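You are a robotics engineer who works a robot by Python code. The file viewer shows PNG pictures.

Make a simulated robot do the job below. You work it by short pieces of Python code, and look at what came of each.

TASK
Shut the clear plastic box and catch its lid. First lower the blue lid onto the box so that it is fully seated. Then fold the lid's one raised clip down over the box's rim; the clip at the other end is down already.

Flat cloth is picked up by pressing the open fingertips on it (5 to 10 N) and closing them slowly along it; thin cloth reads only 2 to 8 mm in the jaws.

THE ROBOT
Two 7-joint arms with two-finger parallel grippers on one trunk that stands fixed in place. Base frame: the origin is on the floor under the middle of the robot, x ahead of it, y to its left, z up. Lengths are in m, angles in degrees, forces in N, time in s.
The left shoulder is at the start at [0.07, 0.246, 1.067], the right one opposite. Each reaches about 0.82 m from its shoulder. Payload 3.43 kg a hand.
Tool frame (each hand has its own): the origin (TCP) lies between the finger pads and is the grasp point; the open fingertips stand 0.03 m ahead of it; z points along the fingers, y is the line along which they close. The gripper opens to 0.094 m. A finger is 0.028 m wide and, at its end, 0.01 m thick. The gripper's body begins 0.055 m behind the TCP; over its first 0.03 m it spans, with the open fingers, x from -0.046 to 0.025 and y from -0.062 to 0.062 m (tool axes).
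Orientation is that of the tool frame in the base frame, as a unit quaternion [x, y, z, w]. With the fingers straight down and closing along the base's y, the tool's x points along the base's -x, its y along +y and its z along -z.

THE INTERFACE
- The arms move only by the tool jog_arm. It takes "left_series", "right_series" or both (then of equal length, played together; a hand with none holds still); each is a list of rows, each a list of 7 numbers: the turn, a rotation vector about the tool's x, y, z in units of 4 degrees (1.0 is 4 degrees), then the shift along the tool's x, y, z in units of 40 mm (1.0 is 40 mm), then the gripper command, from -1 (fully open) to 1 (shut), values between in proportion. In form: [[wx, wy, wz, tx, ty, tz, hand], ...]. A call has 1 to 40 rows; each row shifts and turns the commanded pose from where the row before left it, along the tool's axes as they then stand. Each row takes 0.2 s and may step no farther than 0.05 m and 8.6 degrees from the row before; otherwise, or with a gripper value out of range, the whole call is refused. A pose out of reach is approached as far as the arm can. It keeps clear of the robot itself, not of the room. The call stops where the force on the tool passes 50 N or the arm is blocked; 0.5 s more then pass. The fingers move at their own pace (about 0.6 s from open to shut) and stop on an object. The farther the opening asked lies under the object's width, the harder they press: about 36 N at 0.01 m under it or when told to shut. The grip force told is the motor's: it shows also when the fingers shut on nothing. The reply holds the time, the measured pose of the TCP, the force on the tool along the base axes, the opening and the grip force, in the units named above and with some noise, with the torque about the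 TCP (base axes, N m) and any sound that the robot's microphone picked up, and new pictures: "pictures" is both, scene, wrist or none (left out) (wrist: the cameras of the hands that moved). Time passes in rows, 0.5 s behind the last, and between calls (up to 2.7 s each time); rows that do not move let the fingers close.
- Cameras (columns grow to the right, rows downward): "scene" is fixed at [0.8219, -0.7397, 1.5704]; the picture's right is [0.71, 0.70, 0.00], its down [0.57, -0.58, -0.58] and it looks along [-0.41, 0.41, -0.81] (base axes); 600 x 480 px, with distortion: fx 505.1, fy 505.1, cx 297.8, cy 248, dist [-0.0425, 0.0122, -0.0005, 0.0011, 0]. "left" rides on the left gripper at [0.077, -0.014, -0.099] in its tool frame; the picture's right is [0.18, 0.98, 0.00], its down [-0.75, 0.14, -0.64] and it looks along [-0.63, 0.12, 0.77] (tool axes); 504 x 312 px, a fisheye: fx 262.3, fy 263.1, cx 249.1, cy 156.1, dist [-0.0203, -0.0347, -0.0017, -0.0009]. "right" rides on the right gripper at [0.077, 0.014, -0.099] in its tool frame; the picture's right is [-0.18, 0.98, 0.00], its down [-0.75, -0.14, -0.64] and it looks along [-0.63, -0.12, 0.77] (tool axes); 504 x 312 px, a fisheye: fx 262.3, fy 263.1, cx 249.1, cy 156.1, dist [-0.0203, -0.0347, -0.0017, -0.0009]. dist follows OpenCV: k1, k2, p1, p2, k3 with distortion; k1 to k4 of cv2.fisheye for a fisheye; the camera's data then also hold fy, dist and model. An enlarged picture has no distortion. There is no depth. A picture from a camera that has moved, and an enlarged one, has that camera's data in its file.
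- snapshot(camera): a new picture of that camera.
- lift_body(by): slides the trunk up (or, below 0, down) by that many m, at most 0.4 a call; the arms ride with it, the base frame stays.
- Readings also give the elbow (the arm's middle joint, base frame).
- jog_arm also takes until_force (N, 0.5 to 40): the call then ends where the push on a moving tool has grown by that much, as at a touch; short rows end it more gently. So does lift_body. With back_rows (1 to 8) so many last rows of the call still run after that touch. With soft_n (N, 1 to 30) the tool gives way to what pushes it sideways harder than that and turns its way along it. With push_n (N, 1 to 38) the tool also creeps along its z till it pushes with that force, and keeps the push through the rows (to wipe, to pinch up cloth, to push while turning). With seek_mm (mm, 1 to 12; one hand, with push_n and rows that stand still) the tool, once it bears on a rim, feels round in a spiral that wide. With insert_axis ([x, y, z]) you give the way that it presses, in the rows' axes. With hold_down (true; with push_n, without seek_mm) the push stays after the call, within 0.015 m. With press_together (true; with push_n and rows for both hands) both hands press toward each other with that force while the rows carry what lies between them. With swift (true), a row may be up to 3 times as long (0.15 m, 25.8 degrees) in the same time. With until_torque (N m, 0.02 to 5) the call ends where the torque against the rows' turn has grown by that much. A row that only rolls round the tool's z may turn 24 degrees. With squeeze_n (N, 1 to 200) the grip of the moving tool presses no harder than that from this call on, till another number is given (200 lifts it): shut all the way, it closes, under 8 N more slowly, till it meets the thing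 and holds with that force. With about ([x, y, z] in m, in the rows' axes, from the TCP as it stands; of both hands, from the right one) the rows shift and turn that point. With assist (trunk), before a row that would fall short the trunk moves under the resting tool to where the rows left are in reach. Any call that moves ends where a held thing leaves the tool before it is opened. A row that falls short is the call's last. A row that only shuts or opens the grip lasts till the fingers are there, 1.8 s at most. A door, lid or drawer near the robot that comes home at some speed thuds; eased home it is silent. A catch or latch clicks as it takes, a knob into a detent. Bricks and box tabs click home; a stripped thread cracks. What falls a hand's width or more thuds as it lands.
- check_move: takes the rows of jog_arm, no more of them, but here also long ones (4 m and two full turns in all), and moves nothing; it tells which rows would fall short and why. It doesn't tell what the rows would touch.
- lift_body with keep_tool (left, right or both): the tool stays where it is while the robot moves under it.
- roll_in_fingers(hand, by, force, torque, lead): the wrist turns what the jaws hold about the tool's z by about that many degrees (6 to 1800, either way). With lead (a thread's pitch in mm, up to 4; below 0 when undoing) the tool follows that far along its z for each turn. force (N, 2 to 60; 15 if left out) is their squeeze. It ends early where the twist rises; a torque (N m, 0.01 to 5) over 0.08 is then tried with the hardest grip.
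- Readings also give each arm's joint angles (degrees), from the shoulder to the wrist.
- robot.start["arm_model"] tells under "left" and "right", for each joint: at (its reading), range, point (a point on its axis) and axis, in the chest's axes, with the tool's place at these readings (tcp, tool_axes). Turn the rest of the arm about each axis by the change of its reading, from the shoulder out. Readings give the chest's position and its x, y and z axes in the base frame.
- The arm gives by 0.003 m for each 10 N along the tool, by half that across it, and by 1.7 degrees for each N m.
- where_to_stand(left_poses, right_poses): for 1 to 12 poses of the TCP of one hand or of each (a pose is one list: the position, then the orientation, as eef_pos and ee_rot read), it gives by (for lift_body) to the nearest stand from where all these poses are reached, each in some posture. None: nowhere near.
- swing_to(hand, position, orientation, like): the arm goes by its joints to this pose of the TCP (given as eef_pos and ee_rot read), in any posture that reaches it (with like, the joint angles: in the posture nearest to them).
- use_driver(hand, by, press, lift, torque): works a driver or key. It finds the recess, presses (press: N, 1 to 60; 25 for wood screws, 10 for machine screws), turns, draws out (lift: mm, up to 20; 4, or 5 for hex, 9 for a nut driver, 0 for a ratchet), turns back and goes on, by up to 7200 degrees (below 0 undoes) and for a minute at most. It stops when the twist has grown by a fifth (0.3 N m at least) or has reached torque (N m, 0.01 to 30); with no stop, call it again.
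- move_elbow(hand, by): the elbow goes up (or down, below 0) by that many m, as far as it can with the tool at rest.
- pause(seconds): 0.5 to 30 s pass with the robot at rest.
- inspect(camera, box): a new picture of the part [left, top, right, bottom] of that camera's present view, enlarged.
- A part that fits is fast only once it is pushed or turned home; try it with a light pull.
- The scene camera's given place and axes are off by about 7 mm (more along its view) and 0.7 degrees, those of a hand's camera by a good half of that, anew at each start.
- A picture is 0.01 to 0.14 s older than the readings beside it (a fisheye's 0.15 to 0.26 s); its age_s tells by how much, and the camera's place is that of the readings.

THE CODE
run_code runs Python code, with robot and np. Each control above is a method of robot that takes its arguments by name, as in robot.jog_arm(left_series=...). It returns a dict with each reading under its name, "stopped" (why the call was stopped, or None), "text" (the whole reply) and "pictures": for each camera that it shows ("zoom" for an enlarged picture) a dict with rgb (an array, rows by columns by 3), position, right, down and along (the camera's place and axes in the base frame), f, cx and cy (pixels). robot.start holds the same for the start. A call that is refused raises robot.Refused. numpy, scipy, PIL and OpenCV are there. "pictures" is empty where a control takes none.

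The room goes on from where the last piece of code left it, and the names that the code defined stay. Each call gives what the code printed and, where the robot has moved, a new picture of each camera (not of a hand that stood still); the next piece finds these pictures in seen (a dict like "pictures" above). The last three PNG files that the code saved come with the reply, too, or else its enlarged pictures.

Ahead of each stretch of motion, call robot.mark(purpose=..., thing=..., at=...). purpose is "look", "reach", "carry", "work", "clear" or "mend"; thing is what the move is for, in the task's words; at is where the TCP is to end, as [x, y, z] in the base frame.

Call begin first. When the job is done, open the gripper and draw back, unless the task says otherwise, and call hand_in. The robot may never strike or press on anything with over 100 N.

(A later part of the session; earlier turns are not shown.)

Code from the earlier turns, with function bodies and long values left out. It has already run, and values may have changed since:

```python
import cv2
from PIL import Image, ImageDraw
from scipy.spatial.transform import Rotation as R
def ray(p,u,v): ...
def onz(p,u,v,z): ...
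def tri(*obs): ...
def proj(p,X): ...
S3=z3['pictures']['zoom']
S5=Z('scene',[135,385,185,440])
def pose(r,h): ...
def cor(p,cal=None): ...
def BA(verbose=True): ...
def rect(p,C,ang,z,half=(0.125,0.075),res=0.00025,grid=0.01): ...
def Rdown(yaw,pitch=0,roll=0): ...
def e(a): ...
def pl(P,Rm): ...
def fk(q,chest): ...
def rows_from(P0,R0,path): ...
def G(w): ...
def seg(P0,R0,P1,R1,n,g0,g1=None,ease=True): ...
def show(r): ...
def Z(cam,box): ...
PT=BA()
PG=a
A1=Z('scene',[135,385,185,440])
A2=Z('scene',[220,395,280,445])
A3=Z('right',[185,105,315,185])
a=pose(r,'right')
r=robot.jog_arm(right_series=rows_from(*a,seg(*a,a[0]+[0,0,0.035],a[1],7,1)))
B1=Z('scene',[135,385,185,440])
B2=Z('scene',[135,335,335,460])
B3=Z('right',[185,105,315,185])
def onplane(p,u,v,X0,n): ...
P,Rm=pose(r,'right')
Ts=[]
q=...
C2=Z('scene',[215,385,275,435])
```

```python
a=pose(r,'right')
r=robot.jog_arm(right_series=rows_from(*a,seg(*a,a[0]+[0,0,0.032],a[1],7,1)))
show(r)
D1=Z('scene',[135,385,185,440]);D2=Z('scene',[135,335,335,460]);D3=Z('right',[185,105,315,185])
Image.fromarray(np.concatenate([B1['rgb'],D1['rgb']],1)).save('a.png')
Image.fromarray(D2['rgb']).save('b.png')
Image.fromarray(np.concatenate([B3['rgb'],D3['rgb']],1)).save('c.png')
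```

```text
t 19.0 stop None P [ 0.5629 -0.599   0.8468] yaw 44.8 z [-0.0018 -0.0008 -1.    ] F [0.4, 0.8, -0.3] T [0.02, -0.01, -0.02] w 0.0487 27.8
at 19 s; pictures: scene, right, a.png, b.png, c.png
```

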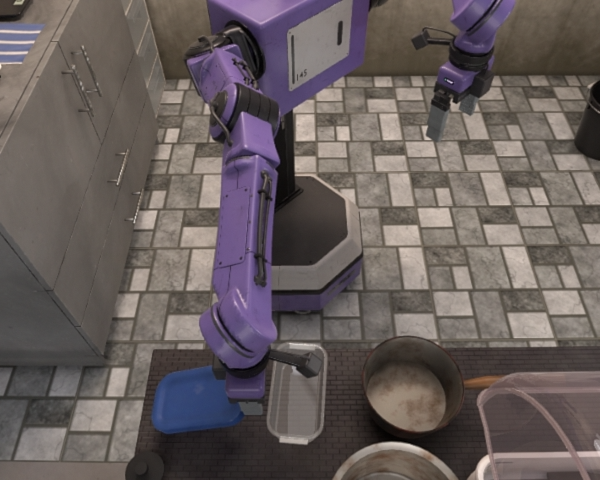

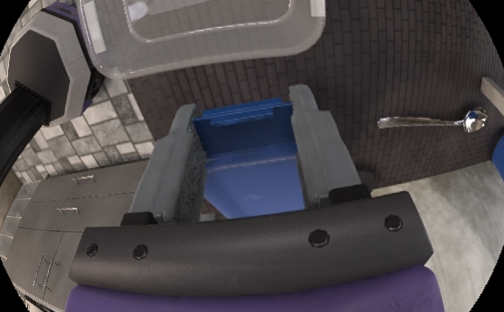

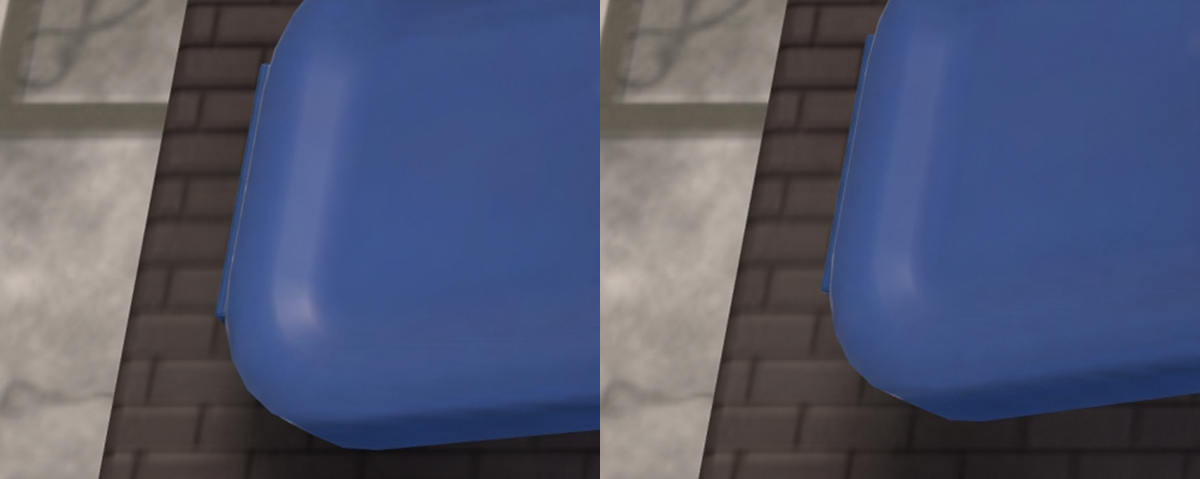

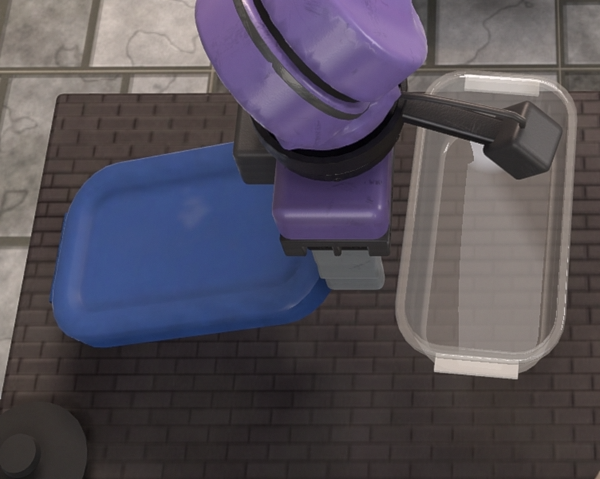

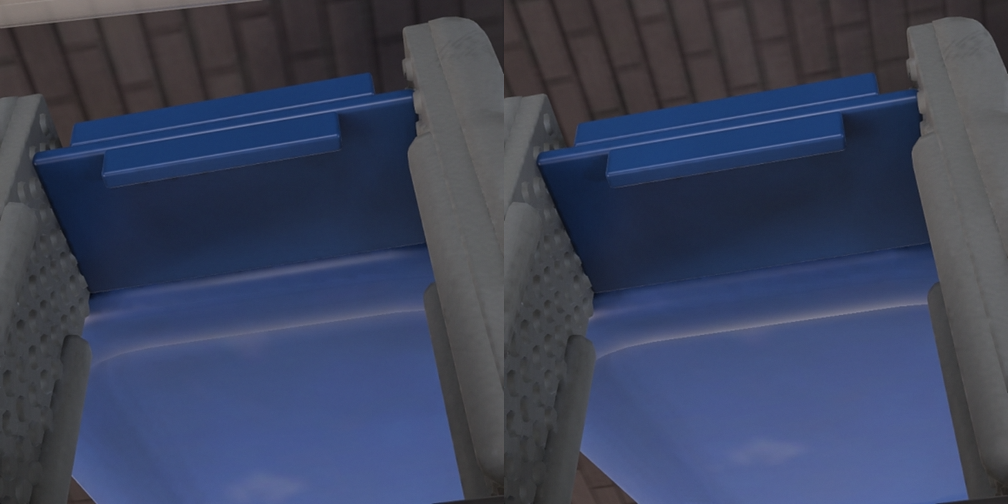

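```python
P,Rm=pose(r,'right')
HT=np.array([-0.0113,0,0.018])   # hinge axis in tool frame
def lidpt(P,Rm,sag,l,w,h):
    # l from the held hinge toward the far end, w along tool y, h up from hinge line
    s=np.radians(sag);el=np.array([-np.cos(s),0,np.sin(s)]);eh=np.array([-np.sin(s),0,-np.cos(s)])
    return P+Rm@(HT+l*el+h*eh+[0,w,0])
print('start',proj(cor(S5),lidpt(*PG,-3.8,0.173,-0.0248,0)),'obs 221,64', lidpt(*PG,-3.8,0.0866,-0.0136,-0.001),PT['smudge'])
for sag in (20,22,24,26):
    print(sag,proj(cor(D1),lidpt(P,Rm,sag,0.173,-0.0248,0)),'obs 266,35',proj(cor(D3),lidpt(P,Rm,sag,0.0866,-0.0136,-0.001)),'obs 262,452')
print('B3',[(s,proj(cor(B3),lidpt(np.array([0.5627,-0.5991,0.8148]),PG[1],s,0.0866,-0.0136,-0.001))) for s in (16,18,20)],'obs 266,487')
D4=Z('right',[185,105,315,185])
print(np.abs(D4['rgb'].astype(float)-D3['rgb']).mean())
Cb=np.array([0.5958,-0.5358,0])
def place(zh,sag,dx=0,dy=0,yaw=130,roll=0):
    Rp=Rdown(yaw,0,roll)@R.from_euler('y',-sag,degrees=True).as_matrix()
    return Cb+(0.086+dx)*e(130)+dy*e(220)+[0,0,zh]-Rp@HT,Rp
Pq,Rq=place(0.818,23);print(Pq,Rq[:,2],lidpt(Pq,Rq,23,0.172,0,0))
def sm(s): s=np.clip(s,0,1);return s*s*(3-2*s)
n=26;path=[]
for i in range(1,n+1):
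    s=i/n
    Pn=P+(Pq-P)*np.array([sm(s/0.92),sm(s/0.92),sm(s)])+[0,0,0.045*np.sin(np.pi*s)**1.5 if s<1 else 0]
    Rn=Rdown(44.8+85.2*sm(s/0.92),-23*sm(s/0.7))
    path.append((Pn,Rn,1))
    if i%2==0: print(i,Pn,lidpt(Pn,Rn,25,0.172,0,-0.024),round(np.linalg.norm(Pn-0.19*Rn[:,2]-[0.07,-0.246,0.987]),3))
print(robot.check_move(right_series=rows_from(P,Rm,path))['text'])
```

```text
start [[221.0157  73.7184]] obs 221,64 [ 0.4845 -0.6591  0.7363] [ 0.4831 -0.6579  0.737 ]
20 [[239.1232  19.3211]] obs 266,35 [[263.8251 472.4309]] obs 262,452
22 [[257.26   29.877]] obs 266,35 [[262.724  459.4217]] obs 262,452
24 [[276.0986  40.1741]] obs 266,35 [[261.5602 446.4374]] obs 262,452
26 [[295.6096  50.2066]] obs 266,35 [[260.3348 433.4767]] obs 262,452
B3 [(16, array([[265.6727, 496.0995]])), (18, array([[264.7143, 483.0905]])), (20, array([[263.6897, 470.1068]]))] obs 266,487
6.635882516586881
[ 0.5293 -0.4566  0.8302] [ 0.2512 -0.2993 -0.9205] [ 0.6511 -0.6017  0.818 ]
2 [ 0.5622 -0.5962  0.8518] [ 0.4531 -0.7112  0.7415] 0.607
4 [ 0.5604 -0.5884  0.86  ] [ 0.4585 -0.7149  0.7555] 0.602
6 [ 0.5576 -0.5766  0.8688] [ 0.4692 -0.7191  0.773 ] 0.593
8 [ 0.5541 -0.5619  0.8766] [ 0.4865 -0.7214  0.7914] 0.579
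10 [ 0.5502 -0.5451  0.882 ] [ 0.5101 -0.7191  0.8084] 0.559
12 [ 0.546  -0.5274  0.8839] [ 0.5384 -0.7101  0.8217] 0.535
14 [ 0.5419 -0.5097  0.882 ] [ 0.5684 -0.6938  0.8297] 0.509
16 [ 0.5379 -0.4931  0.8763] [ 0.5965 -0.6715  0.8311] 0.485
18 [ 0.5345 -0.4784  0.8675] [ 0.6198 -0.6465  0.8253] 0.465
20 [ 0.5317 -0.4668  0.8567] [ 0.6368 -0.6233  0.8146] 0.452
22 [ 0.5299 -0.4592  0.8455] [ 0.6471 -0.6068  0.8033] 0.443
24 [ 0.5293 -0.4566  0.8357] [ 0.6505 -0.601   0.7936] 0.44
26 [ 0.5293 -0.4566  0.8302] [ 0.6505 -0.601   0.788 ] 0.44
every row is in reach
at 19 s; pictures: scene, 077_zoom.png
```

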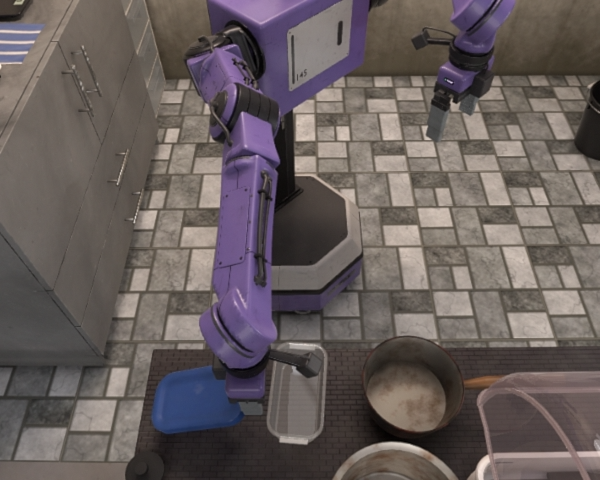

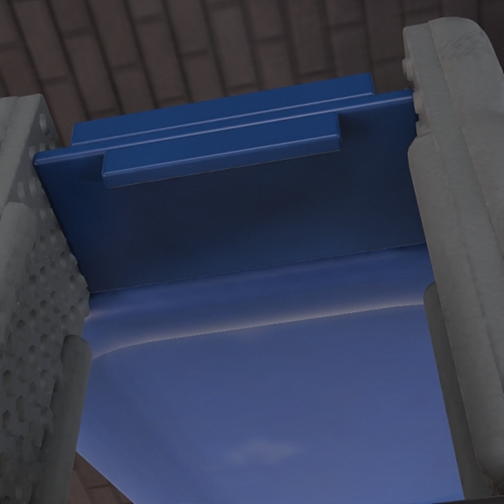

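```python
Pq,Rq=place(0.828,24)
n=26;path=[]
for i in range(1,n+1):
    s=i/n
    Pn=P+(Pq-P)*np.array([sm(s/0.92),sm(s/0.92),sm(s)])+[0,0,0.04*np.sin(np.pi*s)**1.5 if s<1 else 0]
    path.append((Pn,Rdown(44.8+85.2*sm(s/0.92),-24*sm(s/0.7)),1))
r=robot.jog_arm(right_series=rows_from(P,Rm,path))
show(r)
E1=Z('scene',[240,335,360,455]);E2=Z('right',[185,105,315,215]);E3=Z('left',[0,30,50,120])
print(r['text'])
```

```text
t 24.5 stop None P [ 0.529  -0.4574  0.8409] yaw 129.9 z [ 0.2524 -0.3149 -0.915 ] F [-0.5, -0.9, -0.4] T [0.03, 0.02, -0.01] w 0.0487 28.6
time: 24.5
left_eef_pos: [0.4883, -0.0297, 0.9861]
left_ee_rot: [0.0, 1.0, 0.0, 0.001]
left_force: [0.5, -0.1, -0.2]
left_wrist_torque: [-0.01, -0.01, 0.0]
left_grip_width: 0.094
left_grasp_force: 0.1
left_joint angles: [150.3, -9.3, 38.2, 73.9, 15.9, -92.3, 67.8]
left_elbow: [0.2325, 0.1795, 1.223]
right_eef_pos: [0.529, -0.4574, 0.8409]
right_ee_rot: [0.415, 0.886, -0.091, 0.185]
right_force: [-0.5, -0.9, -0.4]
right_wrist_torque: [0.03, 0.02, -0.01]
right_grip_width: 0.0487
right_grasp_force: 28.6
right_joint angles: [140.6, -11.2, -33.9, 102.6, 41.4, -34.3, 16.0]
right_elbow: [0.2721, -0.2046, 1.1914]
right joints allow a turn about the tool's z of: [70.0, -270.0]
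trunk travel left (down, up): [-0.568, 0.272]
chest position: [-0.0, 0.0, 0.9883]
chest axes: [[1.0, 0.0, -0.0003], [0.0, 1.0, 0.0002], [0.0003, -0.0002, 1.0]]
at 25 s; pictures: scene, right, 081_zoom.png, 082_zoom.png, 083_zoom.png
```

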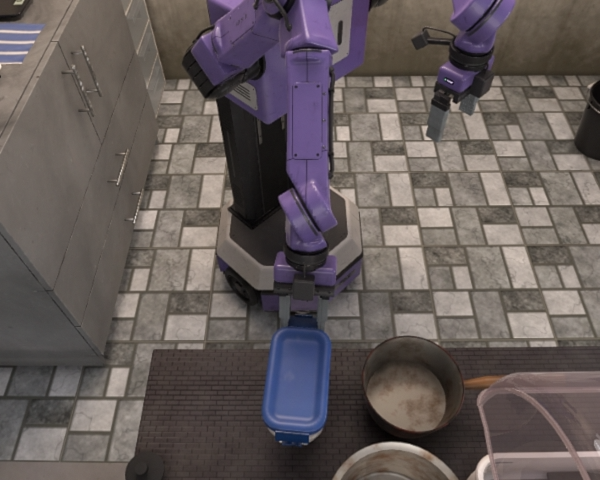

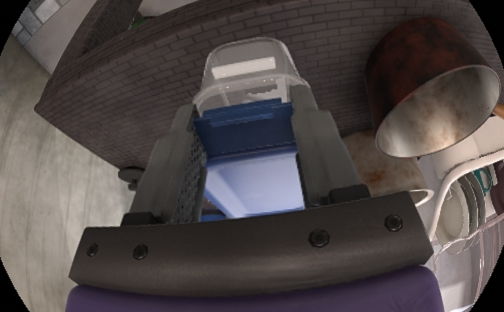

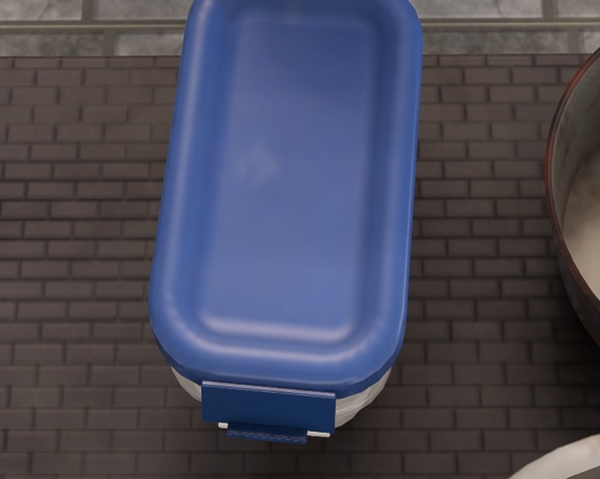

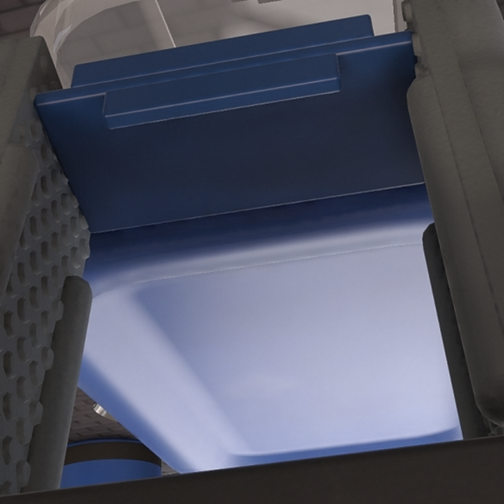

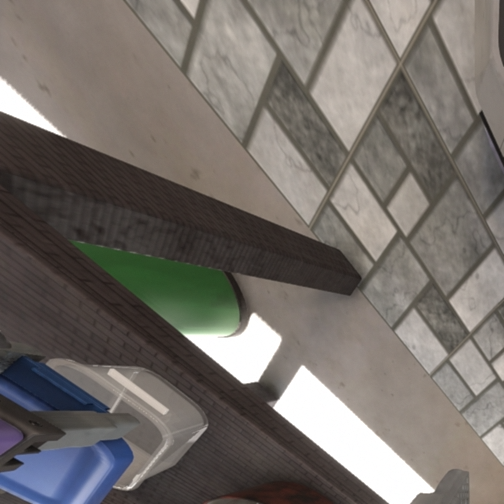

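```python
P,Rm=pose(r,'right')
E4=Z('scene',[235,305,360,452]);E5=Z('right',[180,25,320,135]);E6=Z('scene',[258,400,333,455]);E7=Z('scene',[265,300,340,355])
print('far clip',proj(cor(E6),[lidpt(P,Rm,24,0.173,w,0) for w in(-0.0248,0.0248)]))
print('hinge',proj(cor(E7),[lidpt(P,Rm,24,0,w,0.00125) for w in(-0.0248,0.0248)]))
for sag in (22,24,26,28): print(sag,proj(cor(E2),lidpt(P,Rm,sag,0.0866,-0.0136,-0.001)),proj(cor(E6),[lidpt(P,Rm,sag,0.173,-0.0248,0)]))
Image.fromarray(np.concatenate([E6['rgb'],E7['rgb']],1)).save('a.png')
im=cv2.resize(E5['rgb'],None,fx=2,fy=2,interpolation=cv2.INTER_CUBIC)
for k in('lfL','lfR'):
    u,v=proj(cor(E5),PT[k])[0]*2;cv2.circle(im,(int(u),int(v)),3,(255,0,0),-1)
Image.fromarray(im).save('b.png')
Image.fromarray(np.concatenate([rect(S3,Cb,130,0.778),rect(E4,Cb,130,0.828)],0)).save('c.png')
```

```text
far clip [[130.1529 268.7429]
 [401.3096 294.3805]]
hinge [[173.7391 217.5818]
 [413.8723 237.1969]]
22 [[254.061  402.2278]] [[128.756  258.4487]]
24 [[252.9298 389.3181]] [[130.1529 268.7429]]
26 [[251.7345 376.4333]] [[131.6699 277.7295]]
28 [[250.4759 363.5724]] [[133.3022 285.4196]]
at 25 s; pictures: a.png, b.png, c.png
```

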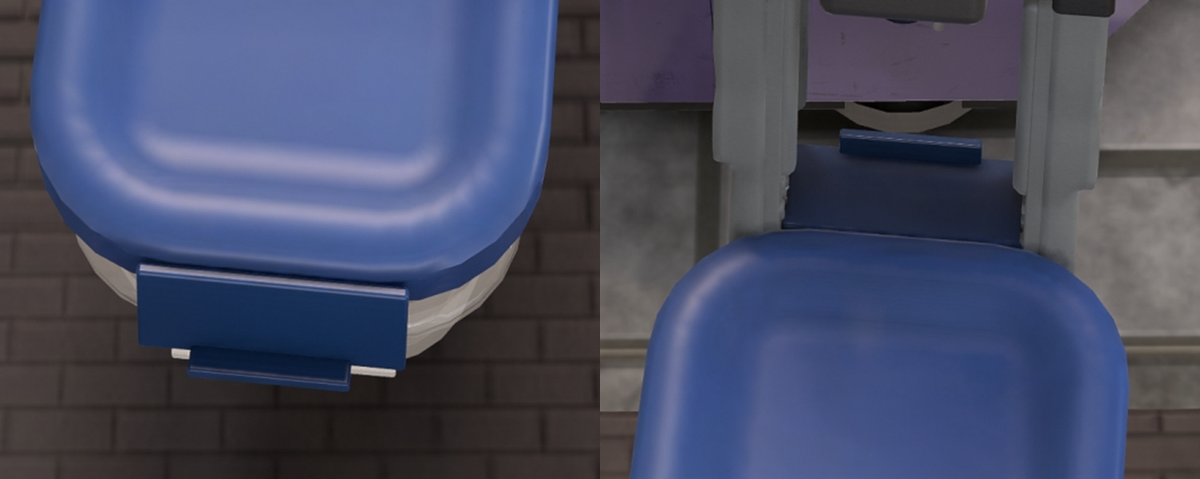

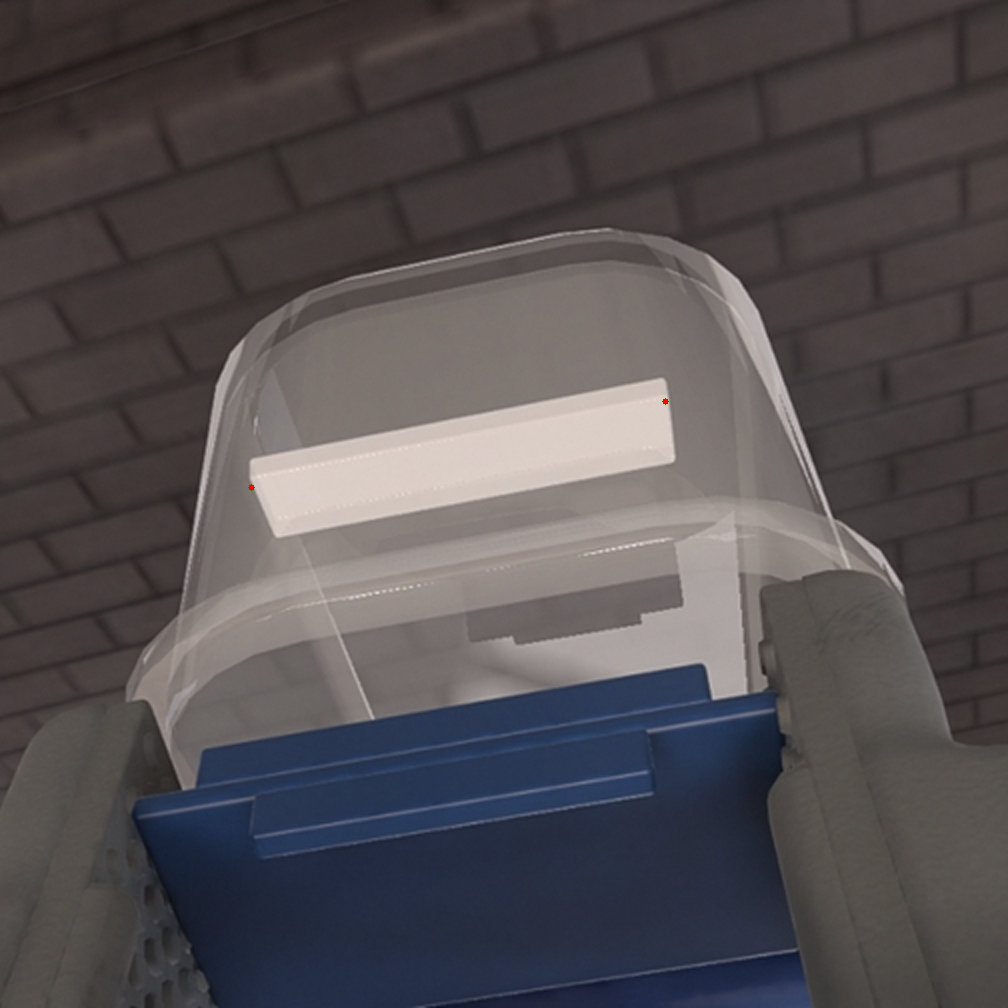

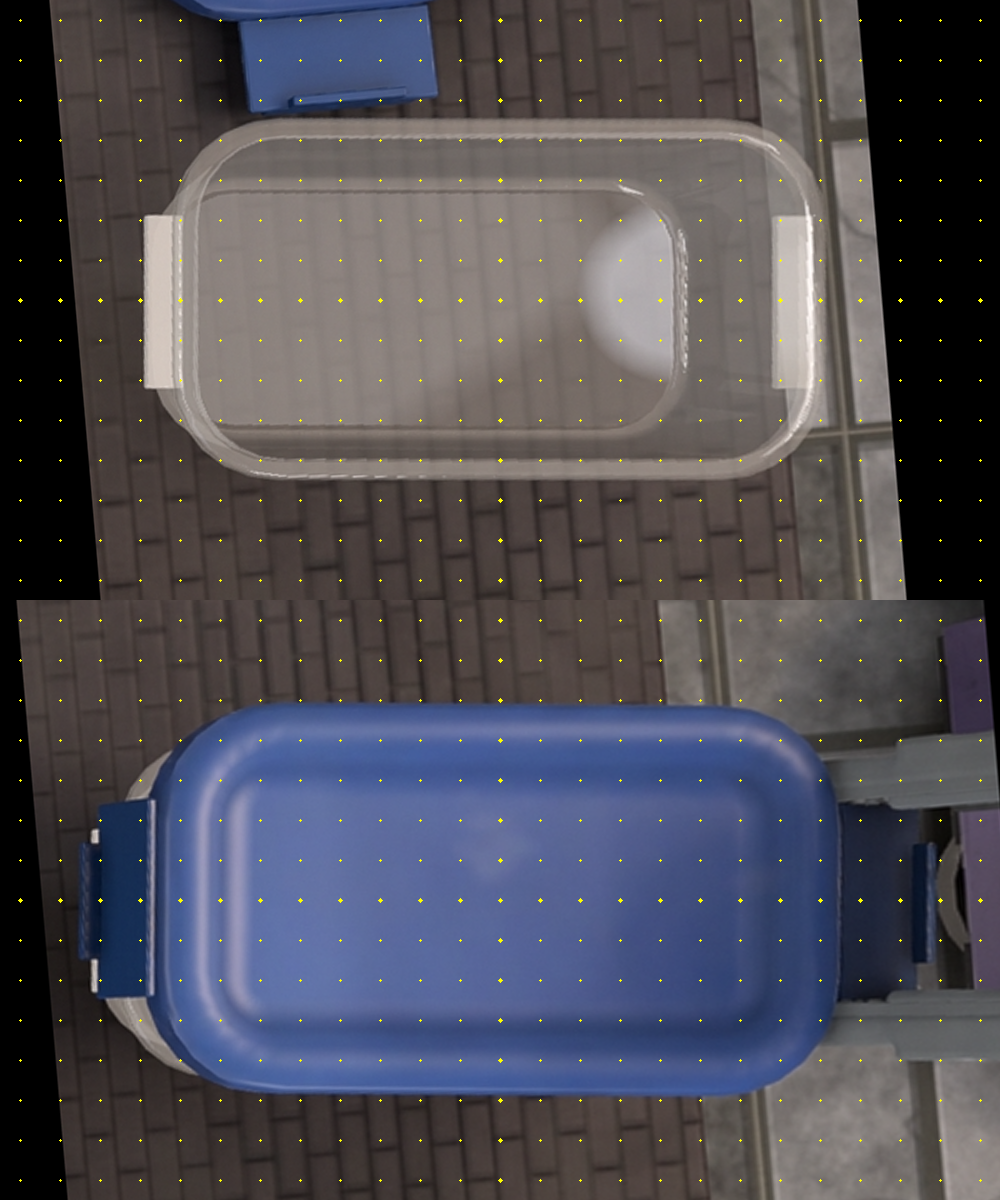

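```python
hnow=P+Rm@HT
Rt=R.from_euler('z',0.3,degrees=True).as_matrix()@Rm@R.from_euler('y',-0.5,degrees=True).as_matrix()
ht=hnow+0.0005*e(130)+0.0005*e(220)
Pa=np.array([ht[0],ht[1],0.812])-Rt@HT;Pb=np.array([ht[0],ht[1],0.779])-Rt@HT
robot.mark(purpose='carry',thing='blue lid',at=[float(v) for v in Pb])
r=robot.jog_arm(right_series=rows_from(P,Rm,seg(P,Rm,Pa,Rt,4,1,ease=False)+seg(Pa,Rt,Pb,Rt,11,1,ease=False)),until_force=3)
show(r);P,Rm=pose(r,'right');print('hinge',P+Rm@HT);print(r['text'][-400:])
F1=Z('scene',[235,305,360,452]);F2=Z('right',[180,55,320,215]);F3=Z('scene',[258,400,333,455])
```

```text
t 28.2 stop stopped in row 15 (right hand): the force on the tool changed by as much as was asked; the commanded pose now lies on the row's line, as far along as the tool got P [ 0.5265 -0.4567  0.7954] yaw 130.3 z [ 0.2648 -0.3166 -0.9109] F [-0.3, 0.3, 1.3] T [0.02, -0.03, -0.04] w 0.0487 28.1
hinge [ 0.5379 -0.4702  0.7837]
 joints allow a turn about the tool's z of: [120.0, -270.0]
trunk travel left (down, up): [-0.568, 0.272]
chest position: [-0.0003, 0.0001, 0.9882]
chest axes: [[1.0, 0.0, 0.0001], [0.0, 1.0, 0.0001], [-0.0001, -0.0001, 1.0]]
heard: snap
stopped in row 15 (right hand): the force on the tool changed by as much as was asked; the commanded pose now lies on the row's line, as far along as the tool got
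at 28 s; pictures: scene, right, 090_zoom.png, 091_zoom.png, 092_zoom.png
```

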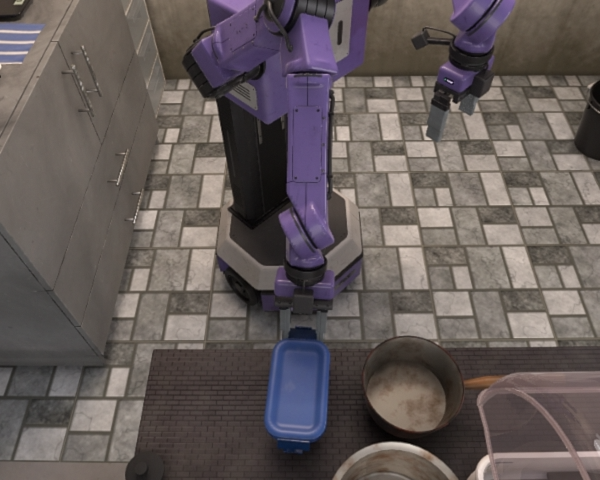

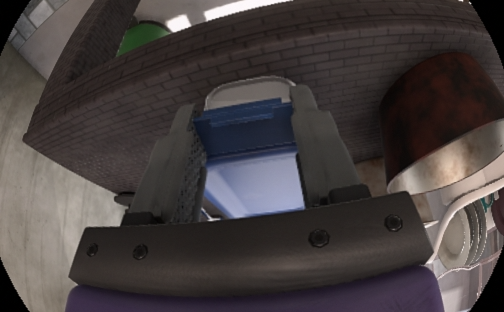

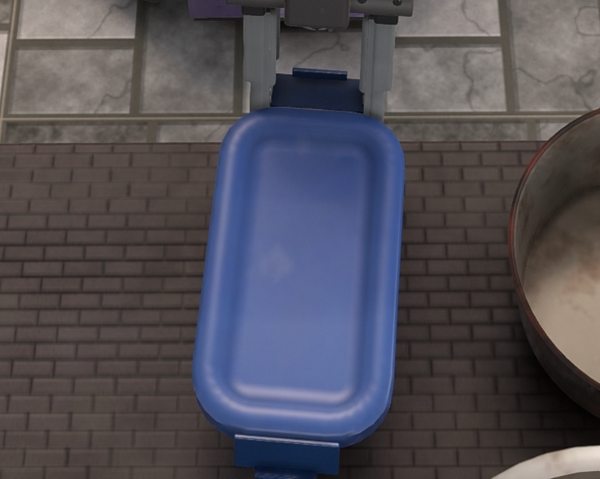

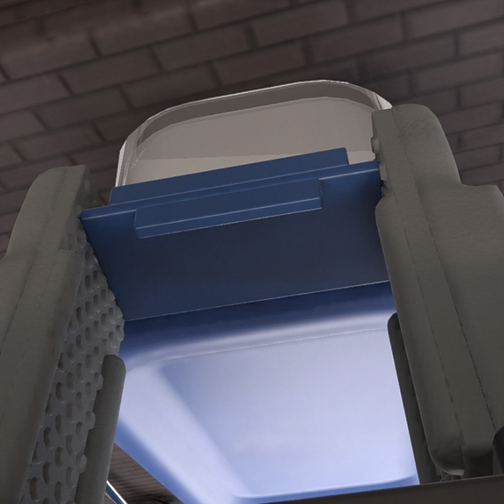

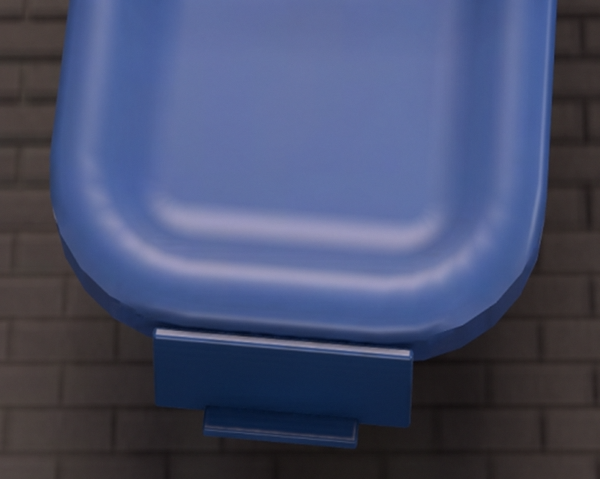

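```python
for sag in (22,23,24,25): print(sag,proj(cor(F3),[lidpt(P,Rm,sag,0.173,w,0) for w in(-0.0248,0.0248)]).ravel(),lidpt(P,Rm,sag,0.173,0,0))
F4=Z('right',[185,105,315,215]);F5=Z('left',[0,30,50,120])
Image.fromarray(np.concatenate([E2['rgb'],F4['rgb']],1)).save('a.png')
Image.fromarray(np.concatenate([E3['rgb'][280:,:260],F5['rgb'][280:,:260]],1)).resize((1300,560),Image.BICUBIC).save('b.png')
Image.fromarray(np.concatenate([rect(S3,Cb,130,0.778),rect(F1,Cb,130,0.7837)],0)).save('c.png')
```

```text
22 [143.5481 317.0257 403.7055 338.9028] [ 0.6496 -0.6022  0.7908]
23 [144.2172 322.0721 403.5651 343.9   ] [ 0.6497 -0.6023  0.7878]
24 [144.9126 326.8061 403.4454 348.583 ] [ 0.6497 -0.6023  0.7848]
25 [145.6338 331.2287 403.3461 352.9528] [ 0.6497 -0.6023  0.7818]
at 28 s; pictures: a.png, b.png, c.png
```

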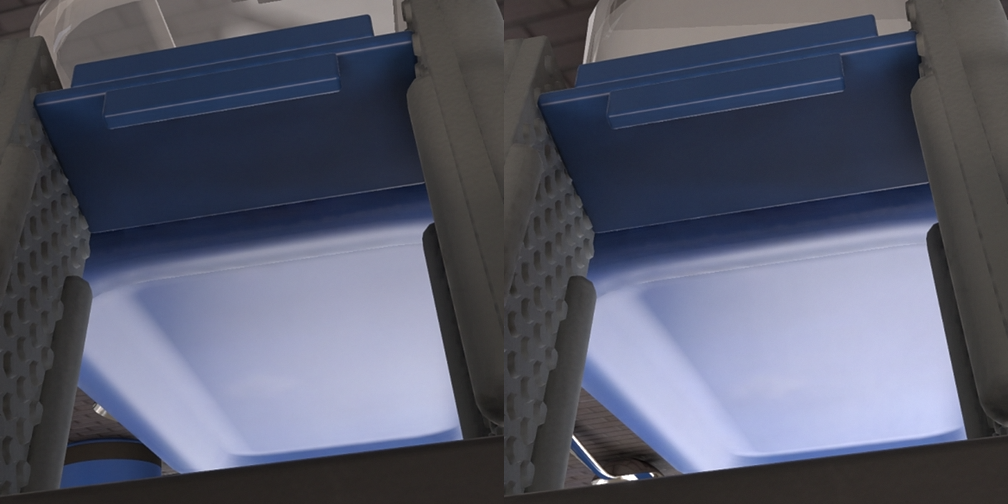

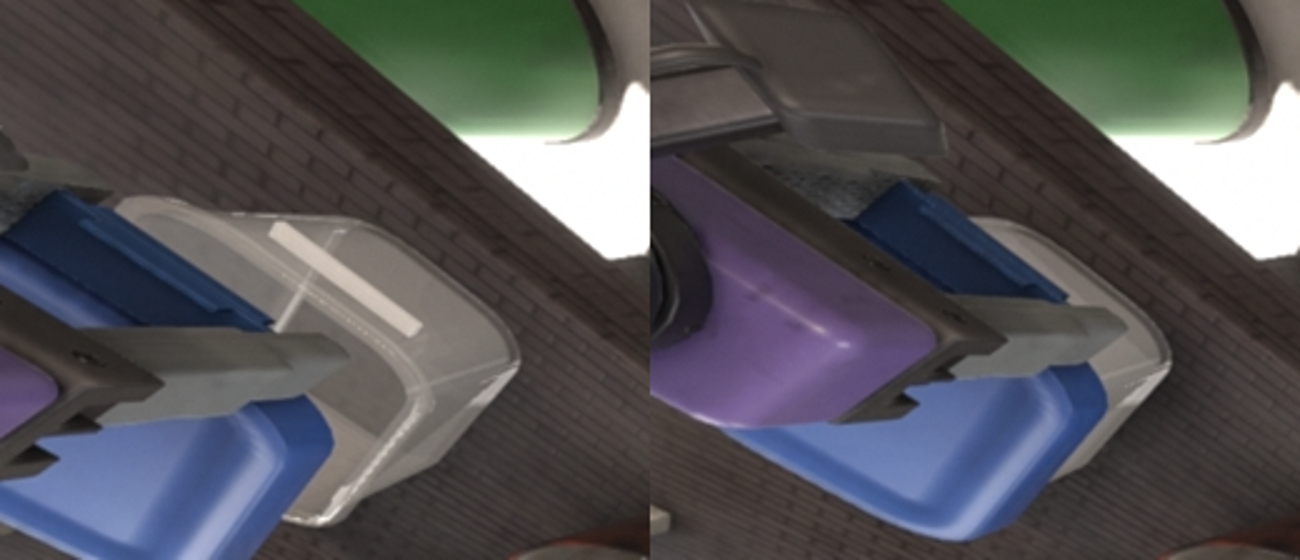

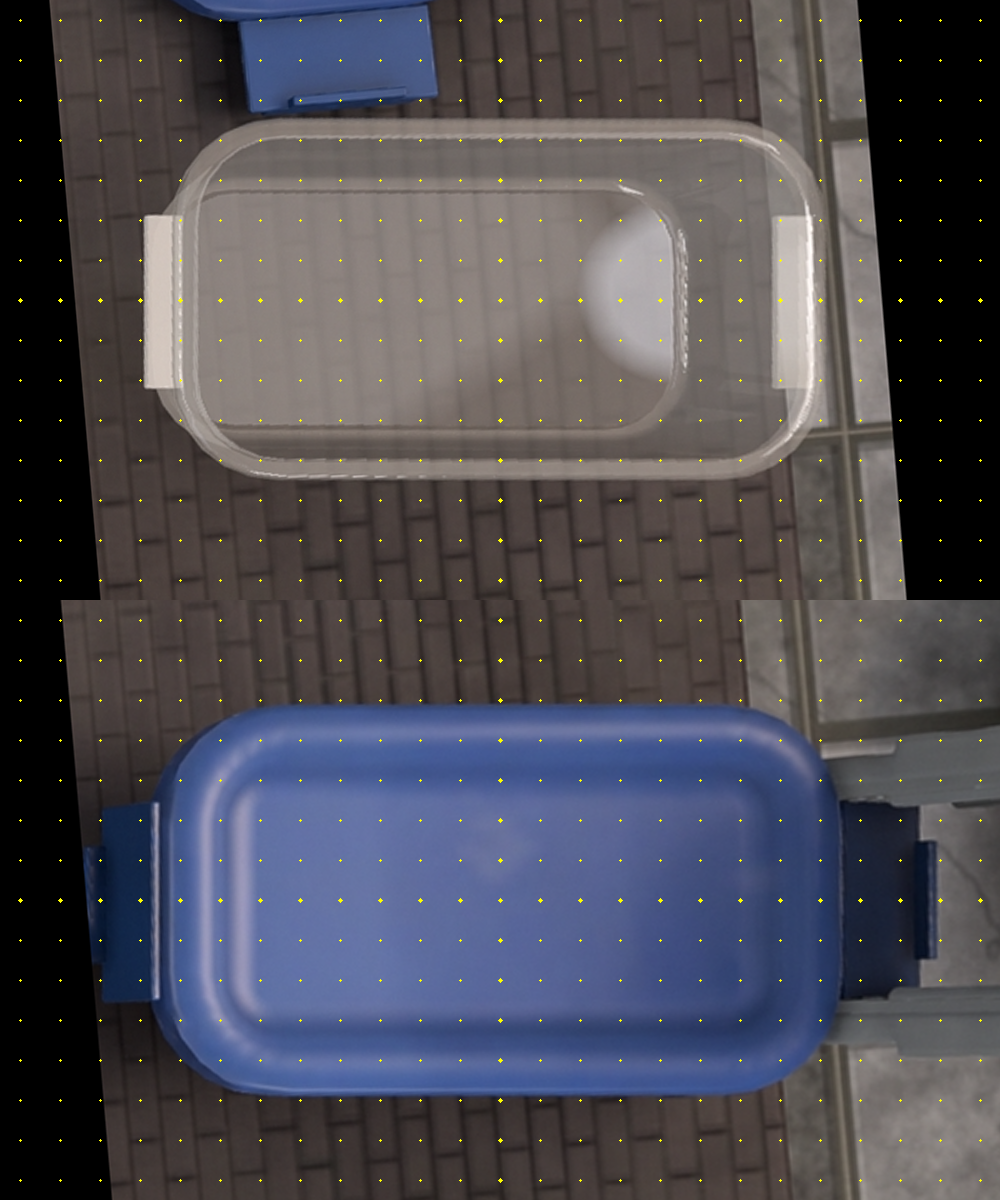

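```python
def BX(x,z,y=0): return Cb+x*e(130)+y*e(220)+[0,0,z]
def toB(X): return np.array([(X-Cb)@e(130),(X-Cb)@e(220),X[2]])
Rf=Rdown(130,-25);low=np.array([0.012,0,0.03])
P1=P-0.03*Rm[:,2]
P2=BX(0.03,0.797)-Rf@low;P3=BX(0.03,0.776)-Rf@low
robot.mark(purpose='clear',thing='blue lid',at=[float(v) for v in P1])
path=[(P,Rm,G(0.056)),(P,Rm,G(0.064)),(P,Rm,G(0.064))]+seg(P,Rm,P1,Rm,5,G(0.064))
r=robot.jog_arm(right_series=rows_from(P,Rm,path));show(r)
robot.mark(purpose='work',thing='blue lid',at=[float(v) for v in BX(0.03,0.783)-Rf@low])
a=pose(r,'right')
r=robot.jog_arm(right_series=rows_from(*a,seg(*a,P2,Rf,7,G(0.05),1)));show(r)
a=pose(r,'right')
r=robot.jog_arm(right_series=rows_from(*a,seg(*a,P3,Rf,9,1,ease=False)),until_force=12);show(r)
P,Rm=pose(r,'right');print('tip',toB(P+Rm@low));print(r['text'][-300:])
J1=Z('scene',[235,305,360,460]);J2=Z('right',[150,0,350,160])
```

```text
t 30.7 stop None P [ 0.5195 -0.4472  0.8216] yaw 130.6 z [ 0.2655 -0.3159 -0.9109] F [0.0, -0.2, 0.3] T [0.02, 0.01, 0.02] w 0.0641 0.1
t 32.6 stop None P [ 0.5749 -0.5105  0.8292] yaw 130.0 z [ 0.27   -0.3221 -0.9074] F [-0.8, 0.1, -0.3] T [0.01, 0.02, -0.01] w 0.0 17.3
t 35.2 stop stopped in row 9 (right hand): the force on the tool changed by as much as was asked; the commanded pose now lies on the row's line, as far along as the tool got P [ 0.5764 -0.5129  0.8165] yaw 129.9 z [ 0.2767 -0.3253 -0.9042] F [-0.6, -0.4, 2.0] T [0.01, 0.02, 0.0] w 0.0 18.0
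tip [0.0281 0.     0.7842]
): [-0.568, 0.272]
chest position: [-0.0005, 0.0004, 0.9881]
chest axes: [[1.0, 0.0, 0.0003], [0.0, 1.0, -0.0002], [-0.0003, 0.0002, 1.0]]
stopped in row 9 (right hand): the force on the tool changed by as much as was asked; the commanded pose now lies on the row's line, as far along as the tool got
at 35 s; pictures: scene, right, 099_zoom.png, 100_zoom.png
```

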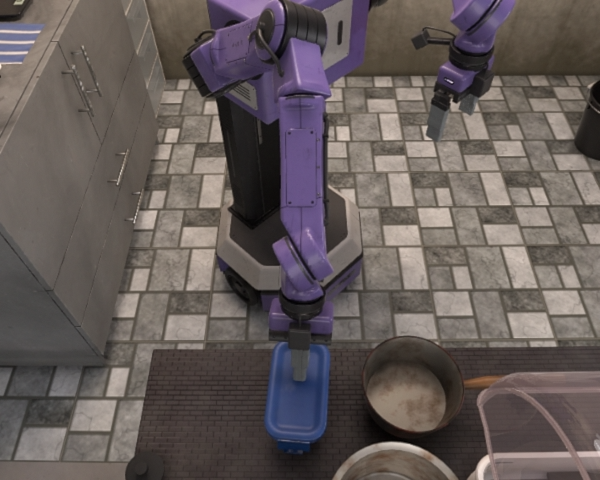

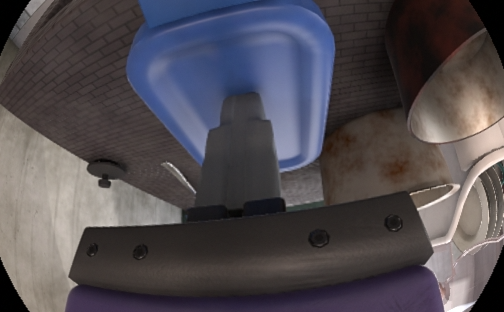

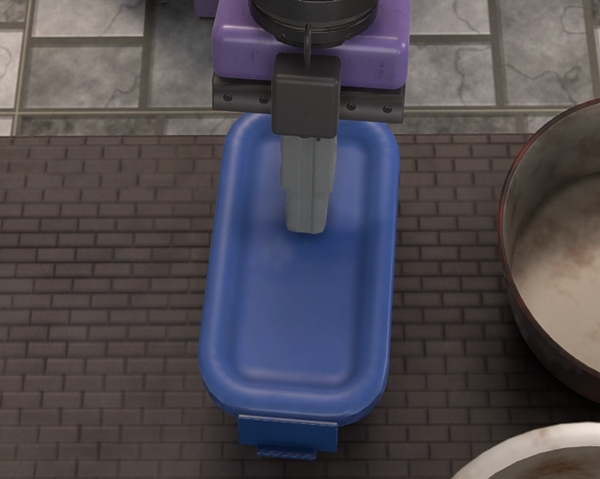

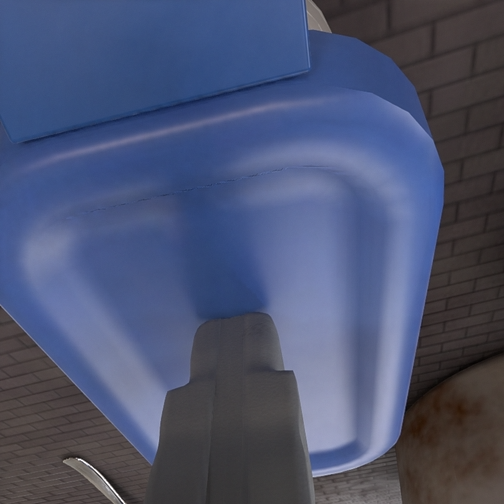

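```python
J3=Z('right',[115,0,215,70]);J4=Z('left',[0,30,50,120])
def clip_pt(ang,l,h,y,hx=0.086,hz=0.7837):
    a=np.radians(ang);return BX(hx+l*np.cos(a)+h*np.sin(a),hz-l*np.sin(a)+h*np.cos(a),y)
def ov(p,pts,sc=2):
    im=cv2.resize(p['rgb'],None,fx=sc,fy=sc,interpolation=cv2.INTER_CUBIC)
    for u,v in (proj(cor(p),pts)+.5)*sc: cv2.circle(im,(int(u),int(v)),2,(255,0,0),-1)
    return im
pts=[clip_pt(-9,l,0.00125,y) for l in (0,0.008,0.016,0.024) for y in(-0.0248,0.0248)]
Image.fromarray(ov(J3,pts)).save('a.png');Image.fromarray(ov(J4,pts,4)[1100:,:1040]).save('b.png')
```

```text
at 35 s; pictures: a.png, b.png
```

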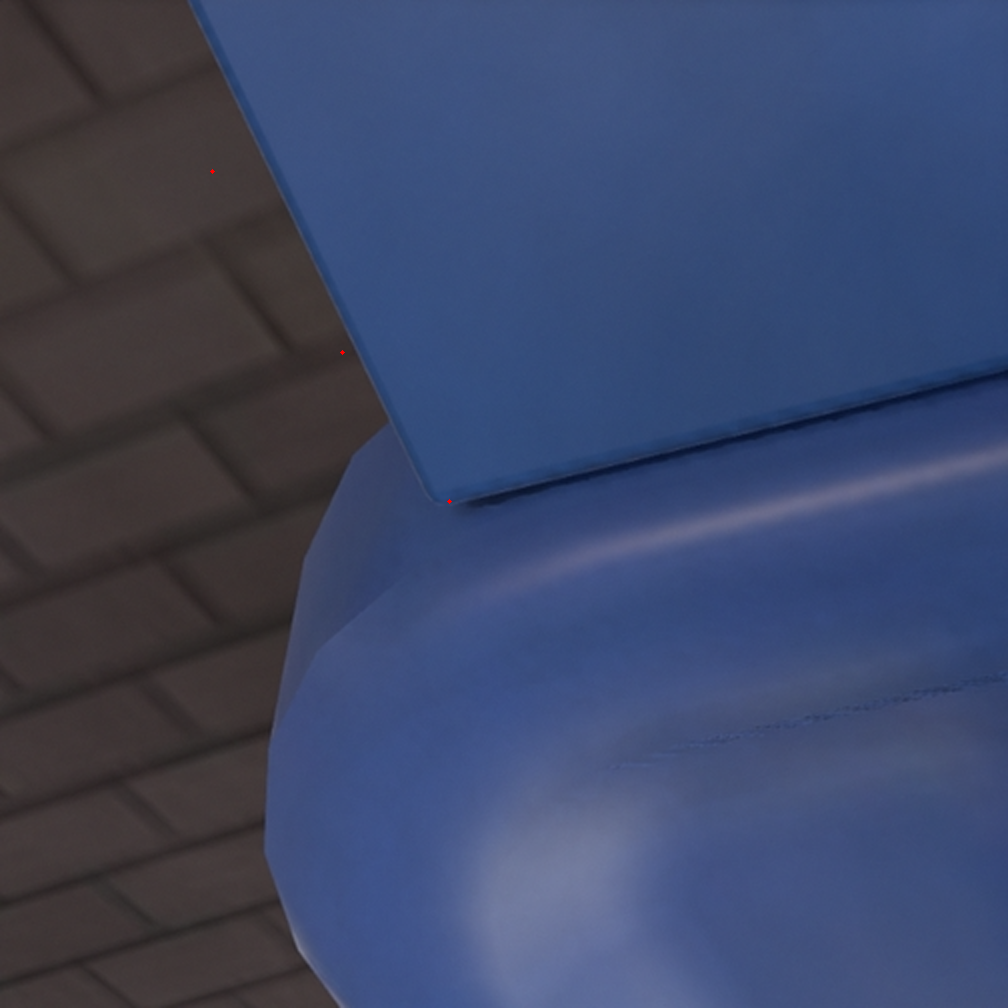

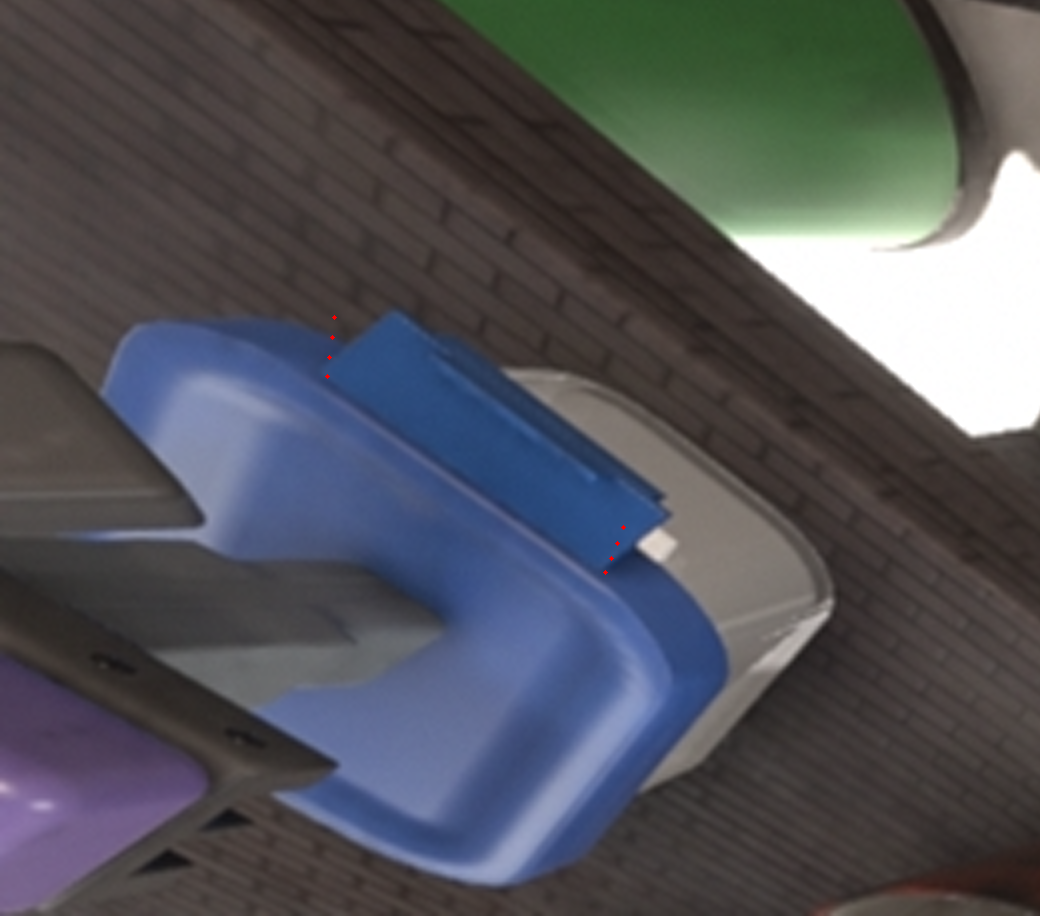

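```python
Rk=Rdown(130,-30);cp=np.array([-0.006,0,0.03])
def foldP(ang,dx=0): return clip_pt(ang,0.020,0.00725,0,hx=0.086+dx)-Rk@cp
P,Rm=pose(r,'right');c0=toB(P+Rm@cp);c1=toB(foldP(-10)+Rk@cp)
robot.mark(purpose='reach',thing='raised clip',at=[float(v) for v in foldP(-10)])
path=[];n=11
for i in range(1,n+1):
    s=sm(i/n)
    b=(1-s)**3*c0+3*(1-s)**2*s*np.array([c0[0],0,0.82])+3*(1-s)*s*s*np.array([c1[0],0,0.825])+s**3*c1
    Rn=Rdown(130,-25-5*s);path.append((BX(b[0],b[2],b[1])-Rn@cp,Rn,1))
r=robot.jog_arm(right_series=rows_from(P,Rm,path));show(r)
K0=Z('right',[170,30,330,150])
robot.mark(purpose='work',thing='raised clip',at=[float(v) for v in foldP(92)])
a=pose(r,'right');print(toB(a[0]+a[1]@cp),c1)
r=robot.jog_arm(right_series=rows_from(*a,[(foldP(t),Rk,1) for t in np.linspace(0,63,8)]),until_force=5);show(r)
P,Rm=pose(r,'right');print(toB(P+Rm@cp),toB(foldP(63)+Rk@cp));print(r['text'][-200:])
K1=Z('right',[170,30,330,150]);K2=Z('scene',[235,305,360,460]);K3=Z('left',[0,30,50,120])
Image.fromarray(np.concatenate([K0['rgb'],K1['rgb']],1)).save('a.png')
Image.fromarray(np.concatenate([J1['rgb'],K2['rgb']],1)).save('b.png')
Image.fromarray(np.concatenate([J4['rgb'][280:,:260],K3['rgb'][280:,:260]],1)).resize((1300,560),Image.BICUBIC).save('c.png')
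```

```text
t 37.8 stop None P [ 0.5151 -0.4394  0.8168] yaw 130.1 z [ 0.3184 -0.3828 -0.8673] F [-0.3, -0.6, -0.1] T [0.01, -0.01, 0.01] w 0.0 17.4
[ 0.1056 -0.0001  0.7938] [0.1044 0.     0.7943]
t 39.9 stop None P [ 0.5176 -0.4437  0.7914] yaw 130.1 z [ 0.3184 -0.3828 -0.8673] F [1.3, -0.7, 0.8] T [-0.03, 0.03, -0.02] w 0.0 17.6
[0.1007 0.0008 0.7684] [ 0.1015 -0.      0.7692]
rn about the tool's z of: [60.0, -280.0]
trunk travel left (down, up): [-0.568, 0.272]
chest position: [-0.0, 0.0, 0.9883]
chest axes: [[1.0, 0.0, -0.0002], [0.0, 1.0, 0.0002], [0.0002, -0.0002, 1.0]]
at 40 s; pictures: scene, right, a.png, b.png, c.png
```

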